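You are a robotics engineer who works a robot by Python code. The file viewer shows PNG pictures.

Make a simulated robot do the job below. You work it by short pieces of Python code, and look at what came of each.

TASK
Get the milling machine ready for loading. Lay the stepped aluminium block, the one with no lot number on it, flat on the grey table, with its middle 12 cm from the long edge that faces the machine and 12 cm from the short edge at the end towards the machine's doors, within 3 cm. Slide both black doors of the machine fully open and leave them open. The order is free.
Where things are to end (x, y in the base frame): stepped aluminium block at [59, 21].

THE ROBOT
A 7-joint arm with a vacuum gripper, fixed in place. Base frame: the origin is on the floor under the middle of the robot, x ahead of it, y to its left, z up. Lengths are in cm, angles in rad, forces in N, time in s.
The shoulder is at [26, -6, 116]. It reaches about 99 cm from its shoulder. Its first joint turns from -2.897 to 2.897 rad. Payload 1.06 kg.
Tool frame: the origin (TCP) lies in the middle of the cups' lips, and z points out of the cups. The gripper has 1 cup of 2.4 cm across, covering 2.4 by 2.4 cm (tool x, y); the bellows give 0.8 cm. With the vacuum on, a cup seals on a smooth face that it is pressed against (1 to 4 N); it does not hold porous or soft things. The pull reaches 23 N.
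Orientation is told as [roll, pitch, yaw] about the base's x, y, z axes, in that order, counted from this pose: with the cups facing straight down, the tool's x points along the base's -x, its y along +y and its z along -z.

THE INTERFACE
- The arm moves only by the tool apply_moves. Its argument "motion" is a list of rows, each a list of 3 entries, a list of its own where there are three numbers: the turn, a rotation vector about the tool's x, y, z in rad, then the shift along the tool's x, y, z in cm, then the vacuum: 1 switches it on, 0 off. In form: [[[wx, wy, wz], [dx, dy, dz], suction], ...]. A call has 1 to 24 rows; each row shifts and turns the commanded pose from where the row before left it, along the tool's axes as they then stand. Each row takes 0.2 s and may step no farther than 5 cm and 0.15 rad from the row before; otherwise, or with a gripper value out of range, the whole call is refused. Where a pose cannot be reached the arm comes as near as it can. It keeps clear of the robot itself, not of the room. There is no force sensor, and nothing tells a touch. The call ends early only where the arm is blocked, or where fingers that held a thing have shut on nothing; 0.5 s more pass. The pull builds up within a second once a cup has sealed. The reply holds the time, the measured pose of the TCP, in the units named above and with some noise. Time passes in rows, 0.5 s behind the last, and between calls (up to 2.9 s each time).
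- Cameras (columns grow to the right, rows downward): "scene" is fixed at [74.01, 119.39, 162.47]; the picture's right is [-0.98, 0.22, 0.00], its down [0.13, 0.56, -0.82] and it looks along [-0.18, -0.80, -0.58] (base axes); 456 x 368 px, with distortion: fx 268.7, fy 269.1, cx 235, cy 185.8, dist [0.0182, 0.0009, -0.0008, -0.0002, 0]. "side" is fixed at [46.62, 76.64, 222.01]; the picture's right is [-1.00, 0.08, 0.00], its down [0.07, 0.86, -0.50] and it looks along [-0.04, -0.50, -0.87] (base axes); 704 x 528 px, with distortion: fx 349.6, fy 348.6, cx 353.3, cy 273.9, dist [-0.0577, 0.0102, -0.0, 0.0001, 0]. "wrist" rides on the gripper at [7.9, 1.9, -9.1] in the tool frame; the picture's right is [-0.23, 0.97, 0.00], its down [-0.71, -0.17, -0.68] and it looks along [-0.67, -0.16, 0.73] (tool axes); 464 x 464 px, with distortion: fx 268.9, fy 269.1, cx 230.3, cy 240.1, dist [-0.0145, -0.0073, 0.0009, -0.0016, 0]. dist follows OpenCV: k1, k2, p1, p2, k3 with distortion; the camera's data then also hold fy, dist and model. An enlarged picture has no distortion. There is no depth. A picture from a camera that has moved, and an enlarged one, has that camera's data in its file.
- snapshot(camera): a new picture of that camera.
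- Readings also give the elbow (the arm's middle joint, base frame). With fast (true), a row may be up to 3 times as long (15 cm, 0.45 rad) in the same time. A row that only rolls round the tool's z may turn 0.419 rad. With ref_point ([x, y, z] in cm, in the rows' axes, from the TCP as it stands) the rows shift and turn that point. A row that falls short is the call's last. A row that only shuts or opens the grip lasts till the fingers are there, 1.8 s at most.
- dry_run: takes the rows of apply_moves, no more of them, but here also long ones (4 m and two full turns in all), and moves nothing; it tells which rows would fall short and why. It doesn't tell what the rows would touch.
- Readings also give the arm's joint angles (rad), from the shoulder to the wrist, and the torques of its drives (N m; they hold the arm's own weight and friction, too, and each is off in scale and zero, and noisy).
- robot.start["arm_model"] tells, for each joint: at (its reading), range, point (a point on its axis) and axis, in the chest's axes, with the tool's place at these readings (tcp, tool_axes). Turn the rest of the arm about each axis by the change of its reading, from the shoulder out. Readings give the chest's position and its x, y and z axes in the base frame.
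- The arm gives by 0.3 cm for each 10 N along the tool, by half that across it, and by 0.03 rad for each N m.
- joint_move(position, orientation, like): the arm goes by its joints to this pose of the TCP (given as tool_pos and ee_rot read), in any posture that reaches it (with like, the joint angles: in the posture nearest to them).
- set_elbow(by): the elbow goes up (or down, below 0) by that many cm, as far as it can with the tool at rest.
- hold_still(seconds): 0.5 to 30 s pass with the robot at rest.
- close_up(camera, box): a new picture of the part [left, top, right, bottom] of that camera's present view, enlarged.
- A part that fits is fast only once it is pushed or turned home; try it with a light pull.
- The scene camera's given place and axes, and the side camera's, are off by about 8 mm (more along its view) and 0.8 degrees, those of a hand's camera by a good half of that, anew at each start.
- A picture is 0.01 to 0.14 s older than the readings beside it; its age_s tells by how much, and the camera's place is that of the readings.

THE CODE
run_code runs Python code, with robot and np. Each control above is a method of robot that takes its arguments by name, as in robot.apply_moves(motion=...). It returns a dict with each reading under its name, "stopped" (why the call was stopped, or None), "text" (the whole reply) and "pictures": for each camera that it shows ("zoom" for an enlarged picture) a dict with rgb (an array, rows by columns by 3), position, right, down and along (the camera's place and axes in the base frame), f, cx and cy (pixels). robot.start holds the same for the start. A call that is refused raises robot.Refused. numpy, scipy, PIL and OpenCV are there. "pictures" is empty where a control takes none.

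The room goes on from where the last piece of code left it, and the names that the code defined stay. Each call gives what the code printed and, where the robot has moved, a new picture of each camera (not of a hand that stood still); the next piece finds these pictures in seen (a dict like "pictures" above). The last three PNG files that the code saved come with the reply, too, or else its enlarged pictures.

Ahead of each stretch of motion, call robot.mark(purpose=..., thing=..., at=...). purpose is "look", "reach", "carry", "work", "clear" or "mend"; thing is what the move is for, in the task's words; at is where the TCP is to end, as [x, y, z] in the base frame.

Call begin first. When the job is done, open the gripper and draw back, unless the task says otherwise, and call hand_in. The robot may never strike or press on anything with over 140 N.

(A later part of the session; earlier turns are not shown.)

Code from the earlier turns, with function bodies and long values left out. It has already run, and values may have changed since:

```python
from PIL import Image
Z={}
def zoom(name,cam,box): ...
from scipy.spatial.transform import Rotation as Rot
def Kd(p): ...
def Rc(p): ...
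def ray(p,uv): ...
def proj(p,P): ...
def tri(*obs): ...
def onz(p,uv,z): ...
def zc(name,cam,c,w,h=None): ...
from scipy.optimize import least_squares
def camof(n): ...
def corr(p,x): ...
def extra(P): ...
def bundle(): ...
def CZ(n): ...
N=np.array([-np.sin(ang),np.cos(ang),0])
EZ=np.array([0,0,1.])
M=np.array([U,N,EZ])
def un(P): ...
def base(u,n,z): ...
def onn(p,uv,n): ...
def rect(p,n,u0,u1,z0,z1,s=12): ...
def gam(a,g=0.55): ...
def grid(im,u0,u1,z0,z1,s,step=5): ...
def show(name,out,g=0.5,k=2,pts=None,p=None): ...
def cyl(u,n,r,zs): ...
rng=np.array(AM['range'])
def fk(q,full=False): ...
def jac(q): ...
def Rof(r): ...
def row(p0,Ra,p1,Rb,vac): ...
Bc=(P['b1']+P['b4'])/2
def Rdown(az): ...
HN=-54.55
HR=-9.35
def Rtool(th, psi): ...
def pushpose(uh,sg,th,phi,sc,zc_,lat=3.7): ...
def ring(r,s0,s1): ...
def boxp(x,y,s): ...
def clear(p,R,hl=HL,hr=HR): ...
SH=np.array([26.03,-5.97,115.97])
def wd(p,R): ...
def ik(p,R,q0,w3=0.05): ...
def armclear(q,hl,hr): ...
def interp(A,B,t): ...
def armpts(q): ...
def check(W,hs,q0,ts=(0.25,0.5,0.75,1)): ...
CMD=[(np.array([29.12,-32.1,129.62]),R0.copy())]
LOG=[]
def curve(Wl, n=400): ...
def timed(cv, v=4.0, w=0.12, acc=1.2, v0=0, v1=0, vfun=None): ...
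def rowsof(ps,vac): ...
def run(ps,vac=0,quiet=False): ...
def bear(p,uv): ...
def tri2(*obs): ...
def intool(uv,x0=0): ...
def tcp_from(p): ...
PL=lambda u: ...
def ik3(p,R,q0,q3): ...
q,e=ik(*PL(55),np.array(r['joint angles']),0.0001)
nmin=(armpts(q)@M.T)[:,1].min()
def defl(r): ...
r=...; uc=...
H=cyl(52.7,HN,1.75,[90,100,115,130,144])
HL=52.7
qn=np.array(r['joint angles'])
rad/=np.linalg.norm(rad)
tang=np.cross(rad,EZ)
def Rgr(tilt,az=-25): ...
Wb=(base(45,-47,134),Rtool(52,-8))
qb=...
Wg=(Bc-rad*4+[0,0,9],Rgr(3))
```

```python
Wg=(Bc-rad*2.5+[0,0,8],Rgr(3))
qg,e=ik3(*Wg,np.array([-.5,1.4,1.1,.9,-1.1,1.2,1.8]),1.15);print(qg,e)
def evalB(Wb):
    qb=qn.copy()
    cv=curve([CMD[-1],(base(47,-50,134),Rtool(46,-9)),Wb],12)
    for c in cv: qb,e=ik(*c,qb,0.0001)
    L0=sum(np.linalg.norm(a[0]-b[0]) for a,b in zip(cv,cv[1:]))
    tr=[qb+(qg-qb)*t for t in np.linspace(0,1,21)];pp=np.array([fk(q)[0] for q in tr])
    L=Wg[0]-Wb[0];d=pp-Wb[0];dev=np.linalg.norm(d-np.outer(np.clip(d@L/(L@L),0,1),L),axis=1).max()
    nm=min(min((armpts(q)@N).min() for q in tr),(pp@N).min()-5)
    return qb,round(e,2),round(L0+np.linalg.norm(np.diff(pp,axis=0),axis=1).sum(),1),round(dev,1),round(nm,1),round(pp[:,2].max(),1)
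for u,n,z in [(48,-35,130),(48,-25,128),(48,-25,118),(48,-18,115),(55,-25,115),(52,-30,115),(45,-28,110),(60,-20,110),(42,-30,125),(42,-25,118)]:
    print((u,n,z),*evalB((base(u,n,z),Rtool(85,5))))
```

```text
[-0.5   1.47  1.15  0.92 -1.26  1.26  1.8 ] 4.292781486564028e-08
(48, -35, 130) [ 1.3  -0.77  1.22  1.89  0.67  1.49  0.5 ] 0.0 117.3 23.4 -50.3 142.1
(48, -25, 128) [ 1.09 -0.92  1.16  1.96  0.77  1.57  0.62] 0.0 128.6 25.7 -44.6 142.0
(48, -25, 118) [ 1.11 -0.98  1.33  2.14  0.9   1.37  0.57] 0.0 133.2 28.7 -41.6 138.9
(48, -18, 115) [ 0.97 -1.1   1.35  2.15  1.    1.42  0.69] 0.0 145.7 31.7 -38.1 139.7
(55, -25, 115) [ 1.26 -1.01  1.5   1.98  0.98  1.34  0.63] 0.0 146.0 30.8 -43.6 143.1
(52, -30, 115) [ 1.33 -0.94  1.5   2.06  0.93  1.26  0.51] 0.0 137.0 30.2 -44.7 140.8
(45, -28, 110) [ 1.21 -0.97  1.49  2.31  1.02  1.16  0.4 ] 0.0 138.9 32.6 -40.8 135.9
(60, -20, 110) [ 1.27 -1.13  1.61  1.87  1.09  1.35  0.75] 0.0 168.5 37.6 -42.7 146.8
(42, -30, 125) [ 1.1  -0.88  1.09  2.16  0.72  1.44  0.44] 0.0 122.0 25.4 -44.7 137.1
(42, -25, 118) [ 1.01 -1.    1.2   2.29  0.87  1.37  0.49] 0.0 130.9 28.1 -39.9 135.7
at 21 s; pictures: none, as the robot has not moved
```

```python
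def follow(q,cv):
    qs=[]
    for c in cv: q,e=ik(*c,q,0.00001);qs.append(q)
    return qs,e
res=[]
for b in [(48,-40,132),(48,-36,130),(46,-40,130)]:
    Wb=(base(*b),Rtool(75,-3))
    cv=curve([CMD[-1],(base(46.8,-52,134),Rtool(46,-9)),Wb],10);qs,e=follow(qn,cv);qb=qs[-1]
    for m in [(56,-32,124),(62,-30,120),(68,-28,114)]:
        Wm=(base(*m),Rdown(np.radians(-30)))
        for q3 in (0.6,1.0,1.3):
            qm,e=ik3(*Wm,np.array([.5,.6,q3,1.7,-.5,1.2,1.2]),q3)
            tr=[qb+(qm-qb)*t for t in np.linspace(0,1,15)];pp=np.array([fk(q)[0] for q in tr])
            L=Wm[0]-Wb[0];d=pp-Wb[0];dev=np.linalg.norm(d-np.outer(np.clip(d@L/(L@L),0,1),L),axis=1).max()
            nm=min((armpts(q)@N).min() for q in tr);ne=min(fk(q,True)[2][3]@N for q in tr)
            qs,e2=follow(qm,curve([Wm,Wg],8))
            print(b,m,qm,round(e,2),'dev',round(dev,1),'wrist n',round(nm,1),'tcp n',round((pp@N).min(),1),'elbow n',round(ne,1),'end',qs[-1],round(e2,2))
```

```text
(48, -40, 132) (56, -32, 124) [-0.16  0.1   0.6   1.96 -0.06  1.1   1.31] 0.0 dev 6.2 wrist n -40.9 tcp n -40.0 elbow n -25.1 end [-0.71  1.32  0.53  0.81 -0.6   1.07  1.58] 0.0
(48, -40, 132) (56, -32, 124) [ 0.2   0.13  1.    1.97 -0.12  1.11  1.37] 0.0 dev 3.7 wrist n -40.5 tcp n -40.0 elbow n -27.0 end [-0.63  1.34  0.73  0.86 -0.81  1.11  1.67] 0.0
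(48, -40, 132) (56, -32, 124) [ 0.45  0.19  1.3   1.98 -0.2   1.12  1.46] 0.0 dev 2.0 wrist n -41.0 tcp n -40.0 elbow n -29.6 end [-0.59  1.37  0.85  0.88 -0.94  1.14  1.71] 0.0
(48, -40, 132) (62, -30, 120) [-0.27  0.27  0.6   1.88 -0.18  1.04  1.46] 0.0 dev 6.2 wrist n -42.2 tcp n -40.0 elbow n -27.7 end [-0.71  1.32  0.54  0.82 -0.6   1.07  1.58] 0.0
(48, -40, 132) (62, -30, 120) [ 0.05  0.34  1.    1.91 -0.33  1.07  1.6 ] 0.0 dev 3.8 wrist n -41.7 tcp n -40.0 elbow n -32.2 end [-0.62  1.35  0.76  0.87 -0.85  1.12  1.68] 0.0
(48, -40, 132) (62, -30, 120) [ 0.26  0.46  1.3   1.94 -0.49  1.12  1.76] 0.0 dev 2.3 wrist n -42.2 tcp n -40.0 elbow n -37.4 end [-0.56  1.39  0.93  0.9  -1.02  1.17  1.74] 0.0
(48, -40, 132) (68, -28, 114) [-0.35  0.47  0.6   1.8  -0.31  0.97  1.6 ] 0.0 dev 6.3 wrist n -44.3 tcp n -40.2 elbow n -30.3 end [-0.7   1.32  0.57  0.82 -0.63  1.08  1.59] 0.0
(48, -40, 132) (68, -28, 114) [-0.06  0.57  1.    1.84 -0.56  1.04  1.81] 0.0 dev 5.1 wrist n -43.8 tcp n -40.9 elbow n -36.2 end [-0.6   1.37  0.83  0.88 -0.92  1.13  1.7 ] 0.0
(48, -40, 132) (68, -28, 114) [ 0.11  0.74  1.3   1.88 -0.79  1.16  2.  ] 0.0 dev 4.8 wrist n -44.4 tcp n -41.6 elbow n -42.7 end [-0.53  1.43  1.03  0.91 -1.14  1.21  1.77] 0.0
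(48, -36, 130) (56, -32, 124) [-0.16  0.1   0.6   1.96 -0.06  1.1   1.31] 0.0 dev 6.6 wrist n -39.6 tcp n -36.0 elbow n -25.1 end [-0.71  1.32  0.53  0.81 -0.6   1.07  1.58] 0.0
(48, -36, 130) (56, -32, 124) [ 0.2   0.13  1.    1.97 -0.12  1.11  1.37] 0.0 dev 3.9 wrist n -38.9 tcp n -36.0 elbow n -27.0 end [-0.63  1.34  0.73  0.86 -0.81  1.11  1.67] 0.0
(48, -36, 130) (56, -32, 124) [ 0.45  0.19  1.3   1.98 -0.2   1.12  1.46] 0.0 dev 2.0 wrist n -39.0 tcp n -36.0 elbow n -29.6 end [-0.59  1.37  0.85  0.88 -0.94  1.14  1.71] 0.0
(48, -36, 130) (62, -30, 120) [-0.27  0.27  0.6   1.88 -0.18  1.04  1.46] 0.0 dev 6.8 wrist n -40.6 tcp n -36.2 elbow n -27.7 end [-0.71  1.32  0.54  0.82 -0.6   1.07  1.58] 0.0
(48, -36, 130) (62, -30, 120) [ 0.05  0.34  1.    1.91 -0.33  1.07  1.6 ] 0.0 dev 4.3 wrist n -39.7 tcp n -36.5 elbow n -32.2 end [-0.62  1.35  0.76  0.87 -0.85  1.12  1.68] 0.0
(48, -36, 130) (62, -30, 120) [ 0.26  0.46  1.3   1.94 -0.49  1.12  1.76] 0.0 dev 2.8 wrist n -39.9 tcp n -37.1 elbow n -37.4 end [-0.56  1.39  0.93  0.9  -1.02  1.17  1.74] 0.0
(48, -36, 130) (68, -28, 114) [-0.35  0.47  0.6   1.8  -0.31  0.97  1.6 ] 0.0 dev 7.2 wrist n -42.4 tcp n -38.1 elbow n -30.1 end [-0.7   1.32  0.57  0.82 -0.63  1.08  1.59] 0.0
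(48, -36, 130) (68, -28, 114) [-0.06  0.57  1.    1.84 -0.56  1.04  1.81] 0.0 dev 6.2 wrist n -41.7 tcp n -38.8 elbow n -36.2 end [-0.6   1.37  0.83  0.88 -0.92  1.13  1.7 ] 0.0
(48, -36, 130) (68, -28, 114) [ 0.11  0.74  1.3   1.88 -0.79  1.16  2.  ] 0.0 dev 5.8 wrist n -41.9 tcp n -39.5 elbow n -42.7 end [-0.53  1.43  1.03  0.91 -1.14  1.21  1.77] 0.0
(46, -40, 130) (56, -32, 124) [-0.16  0.1   0.6   1.96 -0.06  1.1   1.31] 0.0 dev 6.2 wrist n -40.8 tcp n -40.0 elbow n -25.1 end [-0.71  1.32  0.53  0.81 -0.6   1.07  1.58] 0.0
(46, -40, 130) (56, -32, 124) [ 0.2   0.13  1.    1.97 -0.12  1.11  1.37] 0.0 dev 3.9 wrist n -40.4 tcp n -40.0 elbow n -27.0 end [-0.63  1.34  0.73  0.86 -0.81  1.11  1.67] 0.0
(46, -40, 130) (56, -32, 124) [ 0.45  0.19  1.3   1.98 -0.2   1.12  1.46] 0.0 dev 2.0 wrist n -41.0 tcp n -40.0 elbow n -29.6 end [-0.59  1.37  0.85  0.88 -0.94  1.14  1.71] 0.0
(46, -40, 130) (62, -30, 120) [-0.27  0.27  0.6   1.88 -0.18  1.04  1.46] 0.0 dev 6.3 wrist n -42.0 tcp n -40.0 elbow n -27.7 end [-0.71  1.32  0.54  0.82 -0.6   1.07  1.58] 0.0
(46, -40, 130) (62, -30, 120) [ 0.05  0.34  1.    1.91 -0.33  1.07  1.6 ] 0.0 dev 4.0 wrist n -41.5 tcp n -40.0 elbow n -32.2 end [-0.62  1.35  0.76  0.87 -0.85  1.12  1.68] 0.0
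(46, -40, 130) (62, -30, 120) [ 0.26  0.46  1.3   1.94 -0.49  1.12  1.76] 0.0 dev 2.3 wrist n -42.0 tcp n -40.0 elbow n -37.4 end [-0.56  1.39  0.93  0.9  -1.02  1.17  1.74] 0.0
(46, -40, 130) (68, -28, 114) [-0.35  0.47  0.6   1.8  -0.31  0.97  1.6 ] 0.0 dev 6.9 wrist n -44.1 tcp n -40.0 elbow n -30.2 end [-0.7   1.32  0.57  0.82 -0.63  1.08  1.59] 0.0
(46, -40, 130) (68, -28, 114) [-0.06  0.57  1.    1.84 -0.56  1.04  1.81] 0.0 dev 5.7 wrist n -43.5 tcp n -40.5 elbow n -36.2 end [-0.6   1.37  0.83  0.88 -0.92  1.13  1.7 ] 0.0
(46, -40, 130) (68, -28, 114) [ 0.11  0.74  1.3   1.88 -0.79  1.16  2.  ] 0.0 dev 5.0 wrist n -44.0 tcp n -41.1 elbow n -42.7 end [-0.53  1.43  1.03  0.91 -1.14  1.21  1.77] 0.0
at 21 s; pictures: none, as the robot has not moved
```

```python
Wb=(base(48,-38,131),Rtool(75,-3))
cv=curve([CMD[-1],(base(47.3,-57.0,134.3),Rtool(40,-11)),(base(46.6,-50,134),Rtool(47,-9)),Wb])
ps=timed(cv,v=4,acc=0.9)
for p,R in ps:
    c=clear(p,R,HL,HR);print(un(p),min((v[0],k) for k,v in c.items()),min(v[2] for v in c.values()))
d=robot.dry_run(motion=rowsof(ps,0))['text'];print(d)
assert d.startswith('every')
robot.mark(purpose='clear',thing='left black door',at=Wb[0].tolist())
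r=run(ps)
qb=np.array(r['joint angles'])
Wm=(base(68,-28,114),Rdown(np.radians(-30)))
qm,e=ik3(*Wm,np.array([.1,.7,1.25,1.9,-.8,1.2,2.]),1.25)
tr=[qb+(qm-qb)*t for t in np.linspace(0,1,11)]
for q in tr:
    p,R,JP,_=fk(q,True);print(un(p),un(JP[3]),(armpts(q)@N).min().round(1))
```

```text
[ 48.87 -58.08 134.25] (-0.61, 'body') 1.13
[ 47.86 -57.57 134.29] (0.49, 'body') 1.64
[ 47.06 -55.95 134.29] (1.91, 'body') 3.26
[ 46.74 -53.32 134.19] (2.88, 'valve') 5.85
[ 46.6  -49.94 134.  ] (4.71, 'valve') 9.18
[ 46.68 -46.37 133.55] (7.01, 'valve') 12.67
[ 46.9  -43.44 132.91] (8.88, 'valve') 15.14
[ 47.21 -41.21 132.25] (10.23, 'valve') 16.71
[ 47.52 -39.7  131.71] (11.09, 'valve') 17.71
[ 47.78 -38.72 131.32] (11.61, 'valve') 18.33
[ 47.94 -38.18 131.08] (11.9, 'valve') 18.67
[ 48. -38. 131.] (11.99, 'valve') 18.78
every row is in reach
rows 12 t 24.3 stopped None tcp [60.71, 7.11, 131.06] un [ 47.96 -37.9  131.06] err [-0.04  0.1   0.06] mrad [-2.05  3.    3.98] 
 q [1.361, -0.857, 1.192, 1.883, 0.637, 1.412, 0.569] tau [-0.03, 13.12, -10.94, -4.01, -0.88, -0.17, 0.01]
[ 47.85 -37.99 131.2 ] [ 33.74   0.79 144.14] -38.4
[ 46.86 -37.67 132.99] [ 28.57  -1.2  148.5 ] -38.9
[ 46.42 -38.05 134.01] [ 24.05  -4.63 152.07] -40.0
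[ 46.76 -38.87 134.22] [ 20.57  -9.27 154.77] -41.3
[ 48.03 -39.77 133.6 ] [ 18.42 -14.75 156.52] -42.4
[ 50.24 -40.39 132.15] [ 17.78 -20.66 157.29] -43.0
[ 53.29 -40.35 129.88] [ 18.71 -26.54 157.06] -42.8
[ 56.95 -39.29 126.86] [ 21.14 -31.94 155.84] -42.1
[ 60.91 -36.97 123.14] [ 24.87 -36.45 153.64] -40.7
[ 64.74 -33.21 118.81] [ 29.58 -39.73 150.54] -38.0
[ 68. -28. 114.] [ 34.9  -41.53 146.6 ] -33.7
at 24 s; pictures: scene, wrist, side
```

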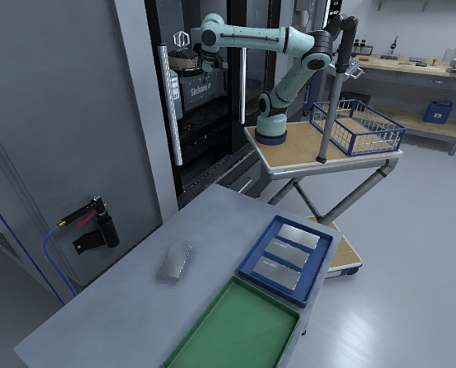

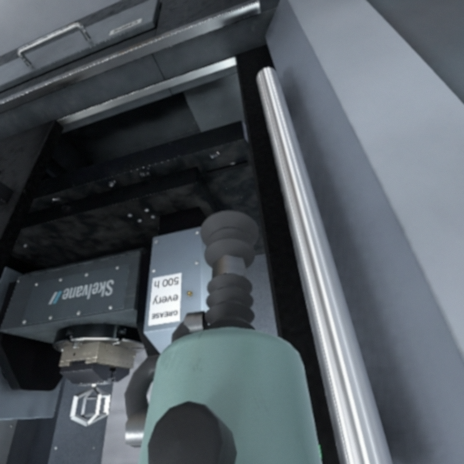

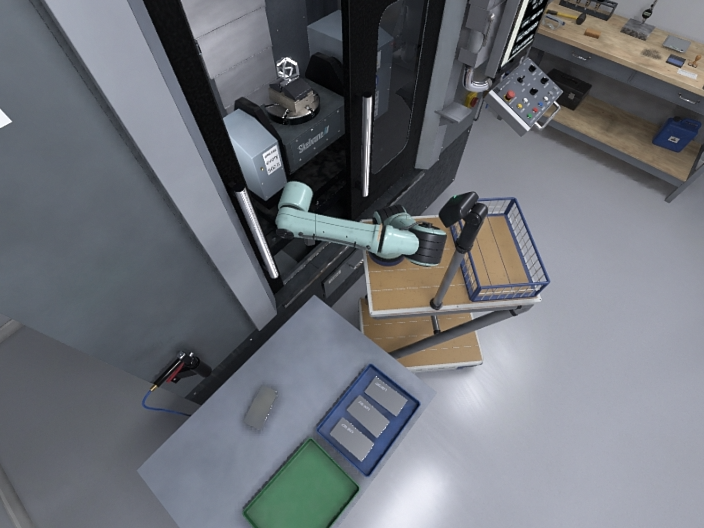

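```python
robot.mark(purpose='reach',thing='stepped aluminium block',at=Bc.tolist())
r=robot.joint_move(position=Wm[0].tolist(),orientation=[0,0,float(np.radians(-30))],like=qm.tolist())
print(r['text']);CMD.append(Wm);LOG.append(r)
print(qm,np.array(r['tool_pos'])-Wm[0])
for tilt,off in [(0,2),(2,1),(3,.5),(4,.5),(4,0),(5,0),(6,0)]:
    ps=timed(curve([Wm,Wg]),v=4.5)+[interp(Wg,(Bc-rad*off-[0,0,.5],Rgr(tilt)),t) for t in (.3,.6,.8,1)]
    print(tilt,off,robot.dry_run(motion=rowsof(ps,0))['text'][:120])
```

```text
Traceback (most recent call last):
  File "code33", line 3, in <module>
    r=robot.joint_move(position=Wm[0].tolist(),orientation=[0,0,float(np.radians(-30))],like=qm.tolist())
Refused: it found no way there; nothing moved
at 24 s; pictures: scene, wrist, side
```

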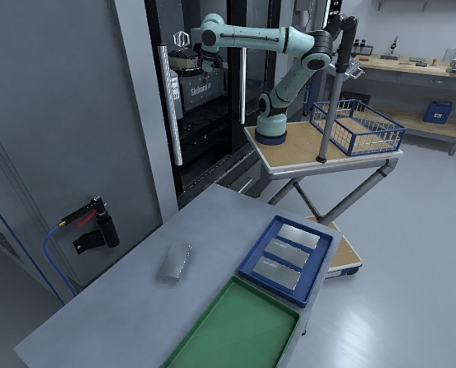

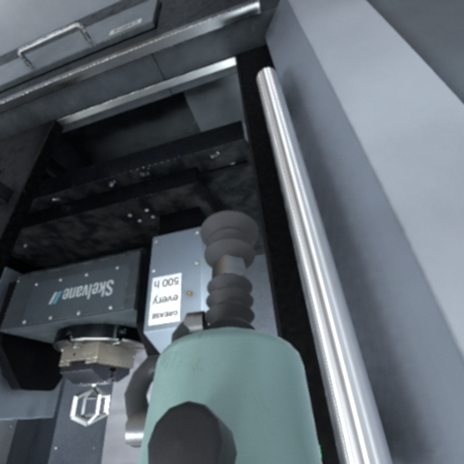

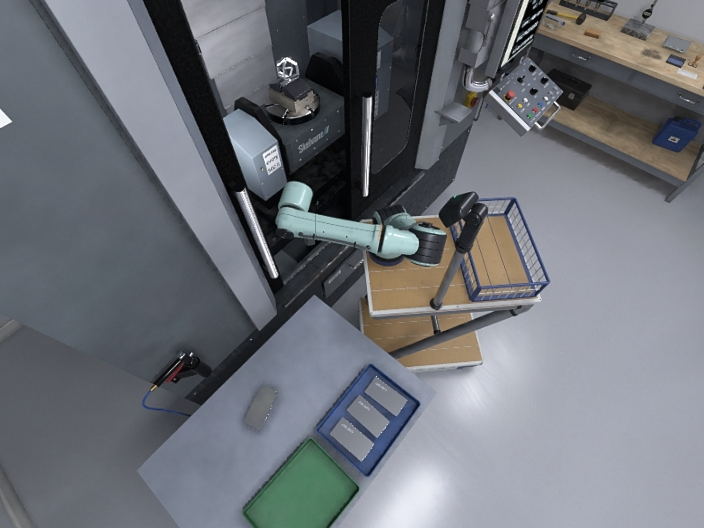

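```python
zc('m_side','side',(445,225),110,82);zc('m_scene','scene',(332,42),90,74)
Image.fromarray(gam(Z['m_side']['rgb'],.6)).save('a.png');show('m_scene','b.png',g=.6)
for tilt,off in [(0,2),(4,.5),(8,.5),(12,0.5)]:
    ps=timed(curve([CMD[-1],Wm,Wg]),v=4.9,acc=3)+[interp(Wg,(Bc-rad*off-[0,0,.5],Rgr(tilt)),t) for t in (.5,1)]
    print(tilt,off,len(ps),robot.dry_run(motion=rowsof(ps,0))['text'][:400])
```

```text
m_side 2198.2 (525, 704, 3)
m_scene 1371.2 (373, 456, 3)
0 2 17 would fall short: row 16, 17 (row 16: joint 2, 3 at its end (1 is at the shoulder); short by 2.5 cm and 0.017 rad; another posture of the arm reaches the last pose)
4 0.5 17 would fall short: row 16, 17 (row 16: joint 2, 3 at its end (1 is at the shoulder); short by 2.7 cm and 0.0 rad; another posture of the arm reaches the last pose)
8 0.5 17 would fall short: row 16, 17 (row 16: joint 2, 3 at its end (1 is at the shoulder); short by 2.1 cm and 0.017 rad; another posture of the arm reaches the last pose)
12 0.5 17 would fall short: row 16, 17 (row 16: joint 2, 3 at its end (1 is at the shoulder); short by 0.9 cm and 0.017 rad; another posture of the arm reaches the last pose)
at 24 s; pictures: scene, wrist, side, m_scene.png, a.png, b.png
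```

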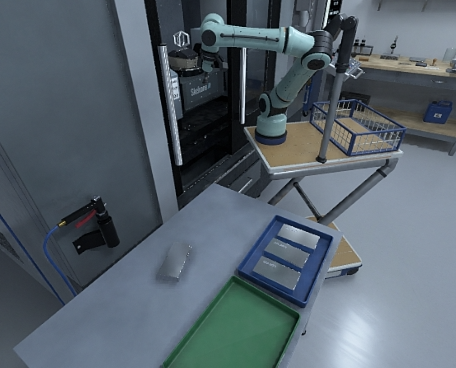

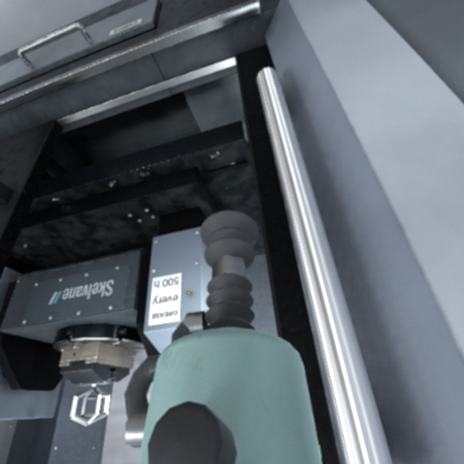

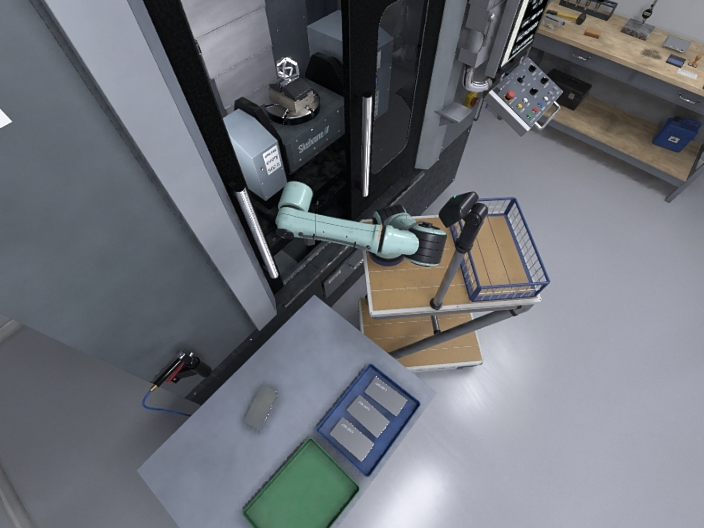

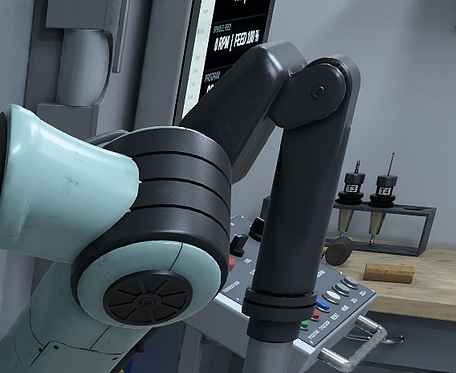

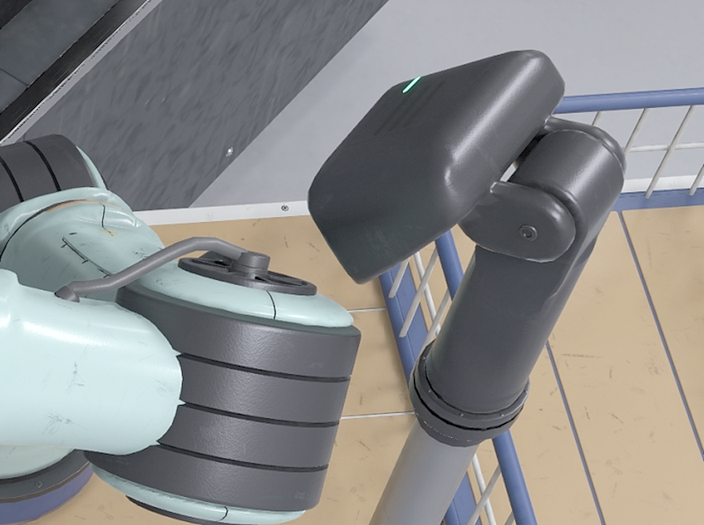

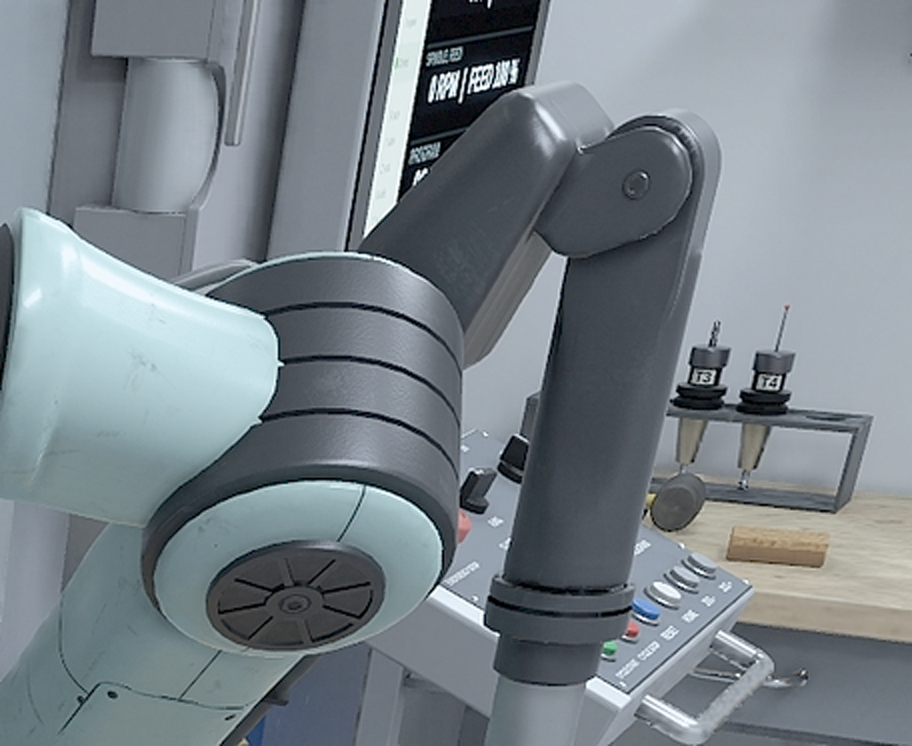

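```python
piv,e=tri((CZ('m_side'),(528,233)),(CZ('m_scene'),(318,92)));print(piv,e)
top,e=tri((CZ('m_side'),(449,188)),(CZ('m_scene'),(273,66)));print(top,e)
def ony(p,uv,y):
    o,v=ray(p,uv);return o+v*(y-o[1])/v[1]
print(ony(CZ('m_side'),(308,205),top[1]),ony(CZ('m_side'),(360,284),top[1]),onz(CZ('m_side'),(530,52),top[2]))
f1=ony(CZ('m_side'),(308,205),top[1]);f2=ony(CZ('m_side'),(360,284),top[1]);yb=onz(CZ('m_side'),(530,52),top[2])[1]
HEAD=np.array([[*(a+(b-a)*t)[[0]],y,(a+(b-a)*t)[2]] for a,b in [(f1,f2),(f1,top)] for t in np.linspace(0,1,8) for y in np.linspace(yb,top[1]+.5,10)])
def headclear(q):
    _,_,JP,JA=fk(q,True);d=HEAD-JP[3];a=d@JA[3];rr=np.linalg.norm(d-np.outer(a,JA[3]),axis=1)
    return np.hypot(np.maximum(abs(a)-7,0),np.maximum(rr-5.8,0)).min()
print('now',headclear(qb),'refused way',min(headclear(q) for q in tr))
for b in [(54,-37,128),(58,-36,126),(62,-35,124)]:
    Wb2=(base(*b),Rtool(85,8));qs,e=follow(qb,curve([CMD[-1],Wb2],6));q0=qs[-1]
    for m in [(66,-30,118),(72,-27,112),(78,-25,105)]:
        Wm=(base(*m),Rdown(np.radians(-30)))
        for q3 in (1.0,1.25,1.5):
            qm,e=ik3(*Wm,np.array([.1,.8,q3,1.7,-.8,1.2,2]),q3)
            tr2=[q0+(qm-q0)*t for t in np.linspace(0,1,25)];pp=np.array([fk(q)[0] for q in tr2])
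            L=Wm[0]-Wb2[0];d=pp-Wb2[0];dev=np.linalg.norm(d-np.outer(np.clip(d@L/(L@L),0,1),L),axis=1).max()
            nm=min((armpts(q)@N).min() for q in tr2);ne=min(fk(q,True)[2][3]@N for q in tr2)
            print(b,m,qm,'dev',round(dev,1),'wrist n',round(nm,1),'tcp n',round((pp@N).min(),1),'elbow n',round(ne,1),'head',round(min(headclear(q) for q in tr2),1))
```

```text
[ 11.94  23.07 152.07] [0.01, 0.01]
[ 15.09  21.77 153.53] [0.16, 0.16]
[ 20.86  21.77 153.17] [ 17.5   21.77 147.63] [ 10.2   14.83 153.53]
now 0.0 refused way 0.0
(54, -37, 128) (66, -30, 118) [-0.    0.47  1.    1.83 -0.45  1.08  1.69] dev 7.9 wrist n -41.4 tcp n -37.2 elbow n -34.9 head 0.0
(54, -37, 128) (66, -30, 118) [ 0.15  0.59  1.25  1.86 -0.61  1.15  1.84] dev 6.8 wrist n -41.5 tcp n -37.7 elbow n -39.7 head 0.0
(54, -37, 128) (66, -30, 118) [ 0.26  0.78  1.5   1.89 -0.82  1.3   2.02] dev 6.4 wrist n -41.9 tcp n -38.2 elbow n -46.0 head 0.0
(54, -37, 128) (72, -27, 112) [-0.13  0.7   1.    1.74 -0.66  1.08  1.87] dev 8.7 wrist n -43.2 tcp n -39.0 elbow n -37.5 head 0.0
(54, -37, 128) (72, -27, 112) [ 0.01  0.84  1.25  1.77 -0.86  1.2   2.02] dev 7.8 wrist n -43.2 tcp n -39.6 elbow n -42.6 head 0.0
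(54, -37, 128) (72, -27, 112) [ 0.09  1.05  1.5   1.79 -1.08  1.4   2.17] dev 7.5 wrist n -44.0 tcp n -40.1 elbow n -48.0 head 0.0
(54, -37, 128) (78, -25, 105) [-0.22  0.93  1.    1.59 -0.86  1.11  1.97] dev 10.3 wrist n -46.0 tcp n -41.7 elbow n -40.3 head 0.0
(54, -37, 128) (78, -25, 105) [-0.11  1.09  1.25  1.62 -1.08  1.27  2.1 ] dev 9.7 wrist n -46.3 tcp n -42.2 elbow n -44.7 head 0.0
(54, -37, 128) (78, -25, 105) [-0.05  1.3   1.5   1.63 -1.3   1.49  2.19] dev 9.3 wrist n -46.7 tcp n -42.5 elbow n -48.8 head 0.0
(58, -36, 126) (66, -30, 118) [-0.    0.47  1.    1.83 -0.45  1.08  1.69] dev 11.5 wrist n -40.4 tcp n -36.3 elbow n -34.9 head 0.0
(58, -36, 126) (66, -30, 118) [ 0.15  0.59  1.25  1.86 -0.61  1.15  1.84] dev 10.4 wrist n -40.4 tcp n -36.8 elbow n -39.7 head 0.0
(58, -36, 126) (66, -30, 118) [ 0.26  0.78  1.5   1.89 -0.82  1.3   2.02] dev 10.1 wrist n -41.3 tcp n -37.4 elbow n -46.0 head 0.0
(58, -36, 126) (72, -27, 112) [-0.13  0.7   1.    1.74 -0.66  1.08  1.87] dev 12.4 wrist n -42.1 tcp n -38.1 elbow n -37.5 head 0.0
(58, -36, 126) (72, -27, 112) [ 0.01  0.84  1.25  1.77 -0.86  1.2   2.02] dev 11.6 wrist n -42.6 tcp n -38.7 elbow n -42.6 head 0.0
(58, -36, 126) (72, -27, 112) [ 0.09  1.05  1.5   1.79 -1.08  1.4   2.17] dev 11.4 wrist n -43.5 tcp n -39.3 elbow n -48.0 head 0.0
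(58, -36, 126) (78, -25, 105) [-0.22  0.93  1.    1.59 -0.86  1.11  1.97] dev 14.0 wrist n -45.3 tcp n -40.8 elbow n -40.3 head 0.0
(58, -36, 126) (78, -25, 105) [-0.11  1.09  1.25  1.62 -1.08  1.27  2.1 ] dev 13.3 wrist n -45.9 tcp n -41.5 elbow n -44.7 head 0.0
(58, -36, 126) (78, -25, 105) [-0.05  1.3   1.5   1.63 -1.3   1.49  2.19] dev 13.1 wrist n -46.4 tcp n -41.9 elbow n -48.9 head 0.0
(62, -35, 124) (66, -30, 118) [-0.    0.47  1.    1.83 -0.45  1.08  1.69] dev 15.5 wrist n -39.6 tcp n -35.6 elbow n -34.9 head 0.0
(62, -35, 124) (66, -30, 118) [ 0.15  0.59  1.25  1.86 -0.61  1.15  1.84] dev 14.4 wrist n -40.0 tcp n -36.1 elbow n -39.7 head 0.0
(62, -35, 124) (66, -30, 118) [ 0.26  0.78  1.5   1.89 -0.82  1.3   2.02] dev 14.1 wrist n -40.9 tcp n -36.8 elbow n -46.0 head 0.0
(62, -35, 124) (72, -27, 112) [-0.13  0.7   1.    1.74 -0.66  1.08  1.87] dev 16.6 wrist n -41.5 tcp n -37.3 elbow n -37.5 head 0.0
(62, -35, 124) (72, -27, 112) [ 0.01  0.84  1.25  1.77 -0.86  1.2   2.02] dev 15.7 wrist n -42.3 tcp n -38.1 elbow n -42.6 head 0.0
(62, -35, 124) (72, -27, 112) [ 0.09  1.05  1.5   1.79 -1.08  1.4   2.17] dev 15.7 wrist n -43.2 tcp n -38.8 elbow n -48.0 head 0.0
(62, -35, 124) (78, -25, 105) [-0.22  0.93  1.    1.59 -0.86  1.11  1.97] dev 18.3 wrist n -45.0 tcp n -40.2 elbow n -40.3 head 0.0
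(62, -35, 124) (78, -25, 105) [-0.11  1.09  1.25  1.62 -1.08  1.27  2.1 ] dev 17.6 wrist n -45.7 tcp n -41.0 elbow n -44.7 head 0.0
(62, -35, 124) (78, -25, 105) [-0.05  1.3   1.5   1.63 -1.3   1.49  2.19] dev 17.6 wrist n -46.4 tcp n -41.6 elbow n -48.9 head 0.0
at 24 s; pictures: none, as the robot has not moved
```

```python
f1=onz(CZ('m_side'),(308,205),f2[2]);print(f1)
HEAD=np.array([[(a+(b-a)*t)[0],y,(a+(b-a)*t)[2]] for a,b in [(f2+[.5,0,0],top+[0.3,0,.5])] for t in np.linspace(0,1,8) for y in np.linspace(f1[1],top[1]+.5,10)])
print('now',headclear(qb),'refused way',[round(headclear(q),1) for q in tr])
for b in [None,(53,-37,128.5),(57,-36,126)]:
    if b: Wb2=(base(*b),Rtool(85,8));qs,e=follow(qb,curve([CMD[-1],Wb2],6));q0=qs[-1]
    else: Wb2=CMD[-1];q0=qb
    for m in [(66,-30,118),(72,-27,112)]:
        Wm=(base(*m),Rdown(np.radians(-30)))
        for q3 in (1.0,1.25,1.5):
            qm,e=ik3(*Wm,np.array([.1,.8,q3,1.7,-.8,1.2,2]),q3)
            tr2=[q0+(qm-q0)*t for t in np.linspace(0,1,25)];pp=np.array([fk(q)[0] for q in tr2])
            L=Wm[0]-Wb2[0];d=pp-Wb2[0];dev=np.linalg.norm(d-np.outer(np.clip(d@L/(L@L),0,1),L),axis=1).max()
            nm=min((armpts(q)@N).min() for q in tr2);ne=min(fk(q,True)[2][3]@N for q in tr2)
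            print(b,m,qm,'dev',round(dev,1),'wrist n',round(nm,1),'tcp n',round((pp@N).min(),1),'elbow n',round(ne,1),'head',round(min(headclear(q) for q in tr2),1))
```

```text
[ 18.83  17.38 147.63]
now 0.0 refused way [np.float64(0.0), np.float64(0.0), np.float64(0.0), np.float64(2.9), np.float64(9.8), np.float64(15.3), np.float64(19.8), np.float64(24.0), np.float64(27.6), np.float64(30.6), np.float64(33.2)]
None (66, -30, 118) [-0.    0.47  1.    1.83 -0.45  1.08  1.69] dev 4.7 wrist n -42.1 tcp n -39.0 elbow n -34.9 head 0.0
None (66, -30, 118) [ 0.15  0.59  1.25  1.86 -0.61  1.15  1.84] dev 4.1 wrist n -42.3 tcp n -39.5 elbow n -39.7 head 0.0
None (66, -30, 118) [ 0.26  0.78  1.5   1.89 -0.82  1.3   2.02] dev 3.8 wrist n -42.8 tcp n -39.9 elbow n -46.0 head 0.0
None (72, -27, 112) [-0.13  0.7   1.    1.74 -0.66  1.08  1.87] dev 7.6 wrist n -43.8 tcp n -40.8 elbow n -37.4 head 0.0
None (72, -27, 112) [ 0.01  0.84  1.25  1.77 -0.86  1.2   2.02] dev 7.1 wrist n -43.8 tcp n -41.3 elbow n -42.5 head 0.0
None (72, -27, 112) [ 0.09  1.05  1.5   1.79 -1.08  1.4   2.17] dev 6.7 wrist n -44.0 tcp n -41.5 elbow n -47.8 head 0.0
(53, -37, 128.5) (66, -30, 118) [-0.    0.47  1.    1.83 -0.45  1.08  1.69] dev 7.1 wrist n -41.7 tcp n -37.4 elbow n -34.9 head 0.0
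(53, -37, 128.5) (66, -30, 118) [ 0.15  0.59  1.25  1.86 -0.61  1.15  1.84] dev 6.0 wrist n -41.8 tcp n -37.9 elbow n -39.7 head 0.0
(53, -37, 128.5) (66, -30, 118) [ 0.26  0.78  1.5   1.89 -0.82  1.3   2.02] dev 5.6 wrist n -42.2 tcp n -38.4 elbow n -46.0 head 0.0
(53, -37, 128.5) (72, -27, 112) [-0.13  0.7   1.    1.74 -0.66  1.08  1.87] dev 7.9 wrist n -43.4 tcp n -39.2 elbow n -37.5 head 0.0
(53, -37, 128.5) (72, -27, 112) [ 0.01  0.84  1.25  1.77 -0.86  1.2   2.02] dev 7.0 wrist n -43.4 tcp n -39.8 elbow n -42.6 head 0.0
(53, -37, 128.5) (72, -27, 112) [ 0.09  1.05  1.5   1.79 -1.08  1.4   2.17] dev 6.6 wrist n -44.0 tcp n -40.2 elbow n -48.0 head 0.0
(57, -36, 126) (66, -30, 118) [-0.    0.47  1.    1.83 -0.45  1.08  1.69] dev 10.8 wrist n -40.4 tcp n -36.3 elbow n -34.9 head 0.0
(57, -36, 126) (66, -30, 118) [ 0.15  0.59  1.25  1.86 -0.61  1.15  1.84] dev 9.6 wrist n -40.4 tcp n -36.8 elbow n -39.7 head 0.0
(57, -36, 126) (66, -30, 118) [ 0.26  0.78  1.5   1.89 -0.82  1.3   2.02] dev 9.3 wrist n -41.2 tcp n -37.4 elbow n -46.0 head 0.0
(57, -36, 126) (72, -27, 112) [-0.13  0.7   1.    1.74 -0.66  1.08  1.87] dev 11.7 wrist n -42.1 tcp n -38.0 elbow n -37.5 head 0.0
(57, -36, 126) (72, -27, 112) [ 0.01  0.84  1.25  1.77 -0.86  1.2   2.02] dev 10.8 wrist n -42.6 tcp n -38.7 elbow n -42.6 head 0.0
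(57, -36, 126) (72, -27, 112) [ 0.09  1.05  1.5   1.79 -1.08  1.4   2.17] dev 10.5 wrist n -43.4 tcp n -39.2 elbow n -48.0 head 0.0
at 24 s; pictures: none, as the robot has not moved
```

```python
_,_,JP,JA=fk(qb,True);print(JP[3],JA[3],r['elbow'])
a=JA[3];e1=np.cross(a,EZ);e1/=np.linalg.norm(e1);e2=np.cross(a,e1)
E=np.array([JP[3]+a*s+5*(e1*np.cos(t)+e2*np.sin(t)) for s in (-5,0,5) for t in np.linspace(0,6.28,50)])
show('m_side','a.png',g=.6,k=2,pts=proj(CZ('m_side'),np.vstack([E,HEAD])));show('m_scene','b.png',g=.6,pts=proj(CZ('m_scene'),np.vstack([E,HEAD])))
```

```text
[ 23.3   24.42 144.14] [ 0.23  0.67 -0.7 ] [23.25, 24.26, 144.39]
at 24 s; pictures: a.png, b.png
```

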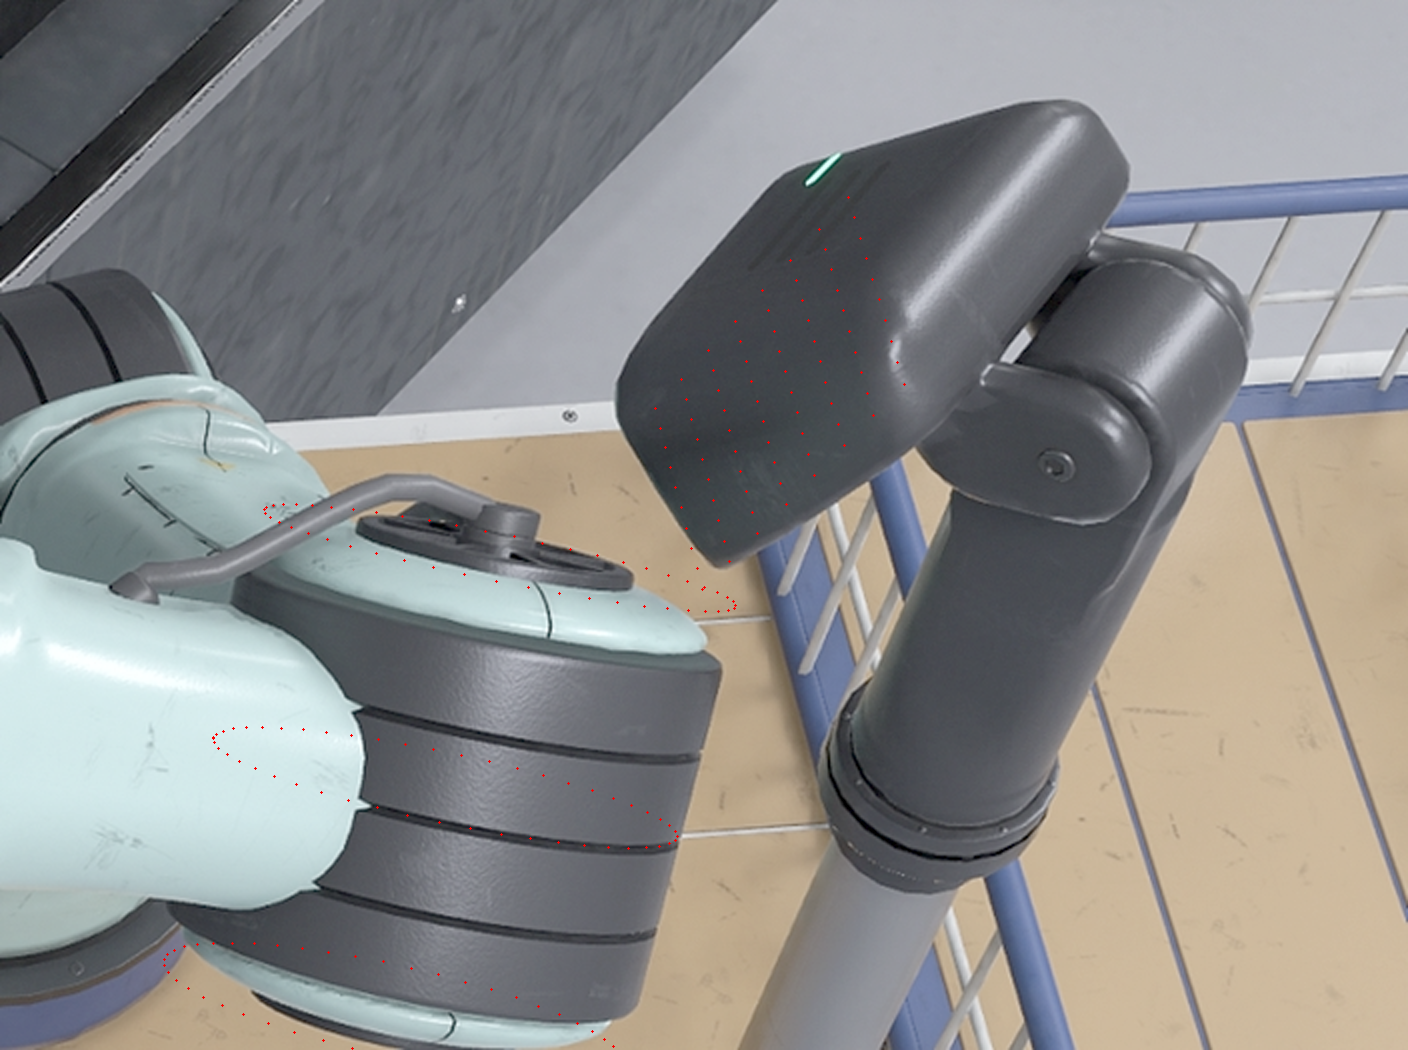

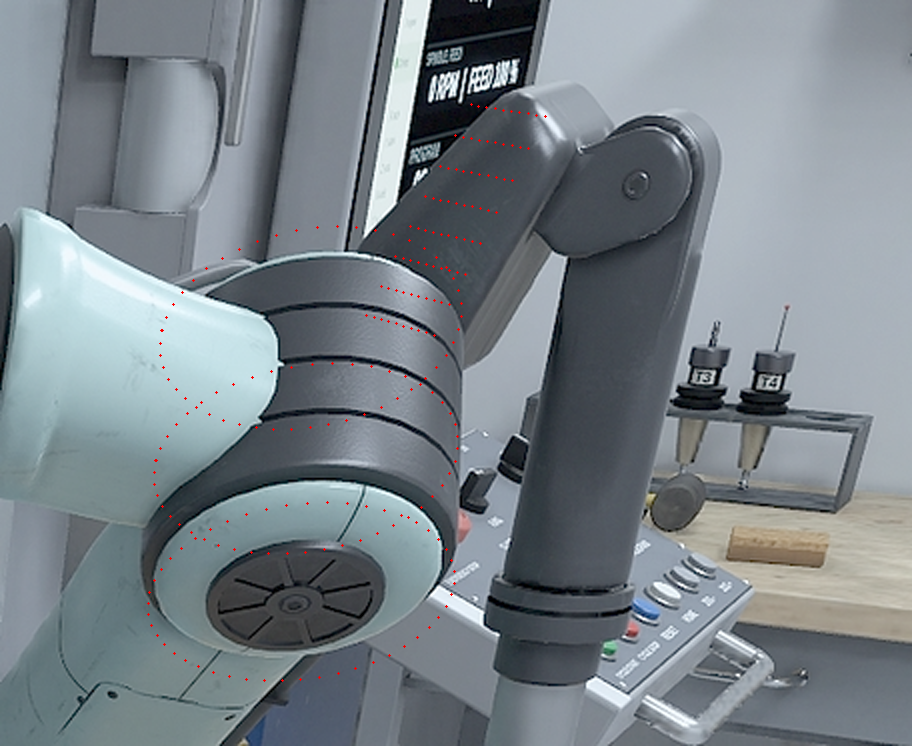

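```python
nh=np.array([.574,.819,0])
def onpl(p,uv):
    o,v=ray(p,uv);return o+v*((top+.5*nh-o)@nh)/(v@nh)
c1,c2,c0=onpl(CZ('m_side'),(308,200)),onpl(CZ('m_side'),(360,284)),onpl(CZ('m_side'),(449,180));print(c0,c1,c2)
HEAD=np.array([a+(b-a)*t-nh*s for a,b in [(c0,c1),(c1,c2)] for t in np.linspace(0,1,8) for s in np.linspace(0,9.5,10)])
def headclear(q):
    _,_,JP,JA=fk(q,True);d=HEAD-JP[3];a=d@JA[3];rr=np.linalg.norm(d-np.outer(a,JA[3]),axis=1)
    return float(np.hypot(np.maximum(abs(a)-5,0),np.maximum(rr-5.1,0)).min())
print('now',headclear(qb),'refused way',[round(headclear(q),1) for q in tr])
goals=[]
for m in [(56,-34,125),(60,-33,122),(66,-30,118),(66,-35,118),(72,-27,112)]:
    Wm=(base(*m),Rdown(np.radians(-30)))
    for q3 in (1.25,1.5,1.7,1.85):
        qm,e=ik3(*Wm,np.array([.4,.8,q3,1.7,-.8,1.2,2]),q3)
        if e<.05: goals.append((m,Wm,qm))
for b in [None,(53,-39,129),(57,-39,127),(60,-37,125)]:
    if b: Wb2=(base(*b),Rtool(85,8));qs,e=follow(qb,curve([CMD[-1],Wb2],6));q0=qs[-1]
    else: Wb2=CMD[-1];q0=qb
    print(b,q0)
    for m,Wm,qm in goals:
        tr2=[q0+(qm-q0)*t for t in np.linspace(0,1,30)];F=[fk(q,True) for q in tr2];pp=np.array([f[0] for f in F])
        L=Wm[0]-Wb2[0];d=pp-Wb2[0];dev=np.linalg.norm(d-np.outer(np.clip(d@L/(L@L),0,1),L),axis=1).max()
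        ne=min(f[2][3]@N for f in F)
        print('  ',m,qm[:3],'dev',round(dev,1),'tcp n',round((pp@N).min(),1),'elbow n',round(ne,1),'head',round(min(headclear(q) for q in tr2[:15]),1))
```

```text
[ 15.56  22.05 154.49] [ 19.71  19.14 150.18] [ 17.09  20.98 146.56]
now 0.4699861083262091 refused way [0.5, 0.0, 0.0, 1.8, 7.7, 13.6, 19.1, 24.0, 28.5, 32.3, 35.0]
None [ 1.36 -0.86  1.19  1.88  0.64  1.41  0.57]
   (56, -34, 125) [0.45 0.18 1.25] dev 2.3 tcp n -38.0 elbow n -29.5 head 0.0
   (56, -34, 125) [0.63 0.28 1.5 ] dev 1.4 tcp n -38.0 elbow n -33.4 head 0.0
   (56, -34, 125) [0.7  0.45 1.7 ] dev 1.9 tcp n -38.4 elbow n -39.9 head 0.0
   (56, -34, 125) [0.68 0.69 1.85] dev 3.0 tcp n -38.3 elbow n -47.4 head 0.0
   (60, -33, 122) [0.33 0.35 1.25] dev 2.7 tcp n -38.4 elbow n -34.9 head 0.0
   (60, -33, 122) [0.46 0.51 1.5 ] dev 2.1 tcp n -39.0 elbow n -40.7 head 0.0
   (60, -33, 122) [0.51 0.73 1.7 ] dev 2.6 tcp n -39.2 elbow n -47.6 head 0.0
   (60, -33, 122) [0.48 0.95 1.85] dev 3.2 tcp n -38.8 elbow n -52.9 head 0.0
   (66, -30, 118) [0.15 0.59 1.25] dev 4.1 tcp n -39.5 elbow n -39.7 head 0.0
   (66, -30, 118) [0.26 0.78 1.5 ] dev 3.8 tcp n -39.9 elbow n -46.0 head 0.0
   (66, -30, 118) [0.28 1.01 1.7 ] dev 3.6 tcp n -39.8 elbow n -51.2 head 0.0
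   (66, -30, 118) [0.26 1.2  1.85] dev 3.3 tcp n -39.3 elbow n -53.7 head 0.0
   (66, -35, 118) [0.23 0.61 1.25] dev 5.1 tcp n -41.8 elbow n -41.8 head 0.0
   (66, -35, 118) [0.33 0.81 1.5 ] dev 4.9 tcp n -42.1 elbow n -48.0 head 0.0
   (66, -35, 118) [0.36 1.03 1.7 ] dev 4.6 tcp n -41.9 elbow n -53.0 head 0.0
   (66, -35, 118) [0.33 1.22 1.85] dev 4.1 tcp n -41.4 elbow n -55.5 head 0.0
   (72, -27, 112) [0.01 0.84 1.25] dev 7.1 tcp n -41.3 elbow n -42.5 head 0.0
   (72, -27, 112) [0.09 1.05 1.5 ] dev 6.7 tcp n -41.5 elbow n -47.8 head 0.0
   (72, -27, 112) [0.1  1.27 1.7 ] dev 6.1 tcp n -41.2 elbow n -51.1 head 0.0
   (72, -27, 112) [0.07 1.44 1.85] dev 5.6 tcp n -40.6 elbow n -52.5 head 0.0
(53, -39, 129) [ 1.51 -0.73  1.42  1.76  0.68  1.45  0.48]
   (56, -34, 125) [0.45 0.18 1.25] dev 5.1 tcp n -39.0 elbow n -29.5 head 0.0
   (56, -34, 125) [0.63 0.28 1.5 ] dev 4.1 tcp n -39.0 elbow n -33.4 head 0.3
   (56, -34, 125) [0.7  0.45 1.7 ] dev 4.2 tcp n -39.0 elbow n -39.9 head 0.6
   (56, -34, 125) [0.68 0.69 1.85] dev 5.3 tcp n -39.0 elbow n -47.4 head 1.1
   (60, -33, 122) [0.33 0.35 1.25] dev 5.3 tcp n -39.0 elbow n -34.9 head 0.0
   (60, -33, 122) [0.46 0.51 1.5 ] dev 4.7 tcp n -39.0 elbow n -40.7 head 0.4
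   (60, -33, 122) [0.51 0.73 1.7 ] dev 5.1 tcp n -39.0 elbow n -47.6 head 0.7
   (60, -33, 122) [0.48 0.95 1.85] dev 6.1 tcp n -39.0 elbow n -52.9 head 1.3
   (66, -30, 118) [0.15 0.59 1.25] dev 6.0 tcp n -39.0 elbow n -39.7 head 0.0
   (66, -30, 118) [0.26 0.78 1.5 ] dev 5.6 tcp n -39.3 elbow n -46.0 head 0.3
   (66, -30, 118) [0.28 1.01 1.7 ] dev 6.0 tcp n -39.4 elbow n -51.2 head 0.9
   (66, -30, 118) [0.26 1.2  1.85] dev 6.8 tcp n -39.1 elbow n -53.7 head 0.8
   (66, -35, 118) [0.23 0.61 1.25] dev 6.4 tcp n -41.3 elbow n -41.8 head 0.0
   (66, -35, 118) [0.33 0.81 1.5 ] dev 6.1 tcp n -41.7 elbow n -48.0 head 0.5
   (66, -35, 118) [0.36 1.03 1.7 ] dev 6.4 tcp n -41.8 elbow n -53.0 head 1.1
   (66, -35, 118) [0.33 1.22 1.85] dev 7.1 tcp n -41.5 elbow n -55.5 head 1.0
   (72, -27, 112) [0.01 0.84 1.25] dev 6.9 tcp n -40.7 elbow n -42.7 head 0.0
   (72, -27, 112) [0.09 1.05 1.5 ] dev 6.6 tcp n -41.2 elbow n -48.0 head 0.5
   (72, -27, 112) [0.1  1.27 1.7 ] dev 6.9 tcp n -41.1 elbow n -51.4 head 0.6
   (72, -27, 112) [0.07 1.44 1.85] dev 7.4 tcp n -40.7 elbow n -53.1 head 1.0
(57, -39, 127) [ 1.59 -0.78  1.53  1.69  0.74  1.44  0.51]
   (56, -34, 125) [0.45 0.18 1.25] dev 8.4 tcp n -39.0 elbow n -29.5 head 0.0
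   (56, -34, 125) [0.63 0.28 1.5 ] dev 7.3 tcp n -39.0 elbow n -33.4 head 0.3
   (56, -34, 125) [0.7  0.45 1.7 ] dev 7.4 tcp n -39.0 elbow n -39.9 head 1.2
   (56, -34, 125) [0.68 0.69 1.85] dev 8.5 tcp n -39.0 elbow n -47.4 head 1.8
   (60, -33, 122) [0.33 0.35 1.25] dev 8.8 tcp n -39.0 elbow n -34.9 head 0.0
   (60, -33, 122) [0.46 0.51 1.5 ] dev 8.1 tcp n -39.0 elbow n -40.7 head 0.8
   (60, -33, 122) [0.51 0.73 1.7 ] dev 8.7 tcp n -39.0 elbow n -47.6 head 1.2
   (60, -33, 122) [0.48 0.95 1.85] dev 9.8 tcp n -39.0 elbow n -52.9 head 2.0
   (66, -30, 118) [0.15 0.59 1.25] dev 9.7 tcp n -39.0 elbow n -39.7 head 0.0
   (66, -30, 118) [0.26 0.78 1.5 ] dev 9.3 tcp n -39.0 elbow n -46.0 head 0.9
   (66, -30, 118) [0.28 1.01 1.7 ] dev 9.9 tcp n -39.0 elbow n -51.2 head 1.4
   (66, -30, 118) [0.26 1.2  1.85] dev 10.8 tcp n -39.0 elbow n -53.7 head 1.5
   (66, -35, 118) [0.23 0.61 1.25] dev 10.0 tcp n -40.8 elbow n -41.8 head 0.3
   (66, -35, 118) [0.33 0.81 1.5 ] dev 9.8 tcp n -41.3 elbow n -48.0 head 1.2
   (66, -35, 118) [0.36 1.03 1.7 ] dev 10.3 tcp n -41.5 elbow n -53.0 head 1.6
   (66, -35, 118) [0.33 1.22 1.85] dev 11.1 tcp n -41.3 elbow n -55.5 head 1.8
   (72, -27, 112) [0.01 0.84 1.25] dev 10.7 tcp n -40.1 elbow n -42.7 head 0.7
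   (72, -27, 112) [0.09 1.05 1.5 ] dev 10.6 tcp n -40.6 elbow n -48.0 head 0.8
   (72, -27, 112) [0.1  1.27 1.7 ] dev 11.0 tcp n -40.7 elbow n -51.5 head 1.6
   (72, -27, 112) [0.07 1.44 1.85] dev 11.7 tcp n -40.5 elbow n -53.2 head 1.9
(60, -37, 125) [ 1.6  -0.83  1.57  1.65  0.79  1.44  0.56]
   (56, -34, 125) [0.45 0.18 1.25] dev 8.9 tcp n -37.0 elbow n -29.5 head 0.0
   (56, -34, 125) [0.63 0.28 1.5 ] dev 7.6 tcp n -37.0 elbow n -33.4 head 0.0
   (56, -34, 125) [0.7  0.45 1.7 ] dev 7.5 tcp n -37.0 elbow n -39.9 head 0.5
   (56, -34, 125) [0.68 0.69 1.85] dev 8.4 tcp n -37.0 elbow n -47.4 head 1.1
   (60, -33, 122) [0.33 0.35 1.25] dev 11.6 tcp n -37.0 elbow n -34.9 head 0.0
   (60, -33, 122) [0.46 0.51 1.5 ] dev 10.9 tcp n -37.0 elbow n -40.7 head 0.2
   (60, -33, 122) [0.51 0.73 1.7 ] dev 11.5 tcp n -37.0 elbow n -47.6 head 0.9
   (60, -33, 122) [0.48 0.95 1.85] dev 12.7 tcp n -37.1 elbow n -52.9 head 0.9
   (66, -30, 118) [0.15 0.59 1.25] dev 12.6 tcp n -37.0 elbow n -39.7 head 0.0
   (66, -30, 118) [0.26 0.78 1.5 ] dev 12.3 tcp n -37.5 elbow n -46.0 head 0.3
   (66, -30, 118) [0.28 1.01 1.7 ] dev 12.9 tcp n -37.8 elbow n -51.2 head 0.7
   (66, -30, 118) [0.26 1.2  1.85] dev 13.9 tcp n -37.8 elbow n -53.7 head 1.2
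   (66, -35, 118) [0.23 0.61 1.25] dev 13.0 tcp n -39.9 elbow n -41.8 head 0.0
   (66, -35, 118) [0.33 0.81 1.5 ] dev 12.8 tcp n -40.5 elbow n -48.0 head 0.6
   (66, -35, 118) [0.36 1.03 1.7 ] dev 13.4 tcp n -40.7 elbow n -53.0 head 1.0
   (66, -35, 118) [0.33 1.22 1.85] dev 14.3 tcp n -40.7 elbow n -55.5 head 1.5
   (72, -27, 112) [0.01 0.84 1.25] dev 13.8 tcp n -38.9 elbow n -42.7 head 0.0
   (72, -27, 112) [0.09 1.05 1.5 ] dev 13.7 tcp n -39.5 elbow n -48.0 head 0.4
   (72, -27, 112) [0.1  1.27 1.7 ] dev 14.2 tcp n -39.7 elbow n -51.5 head 0.7
   (72, -27, 112) [0.07 1.44 1.85] dev 15.0 tcp n -39.6 elbow n -53.1 head 0.7
at 24 s; pictures: none, as the robot has not moved
```

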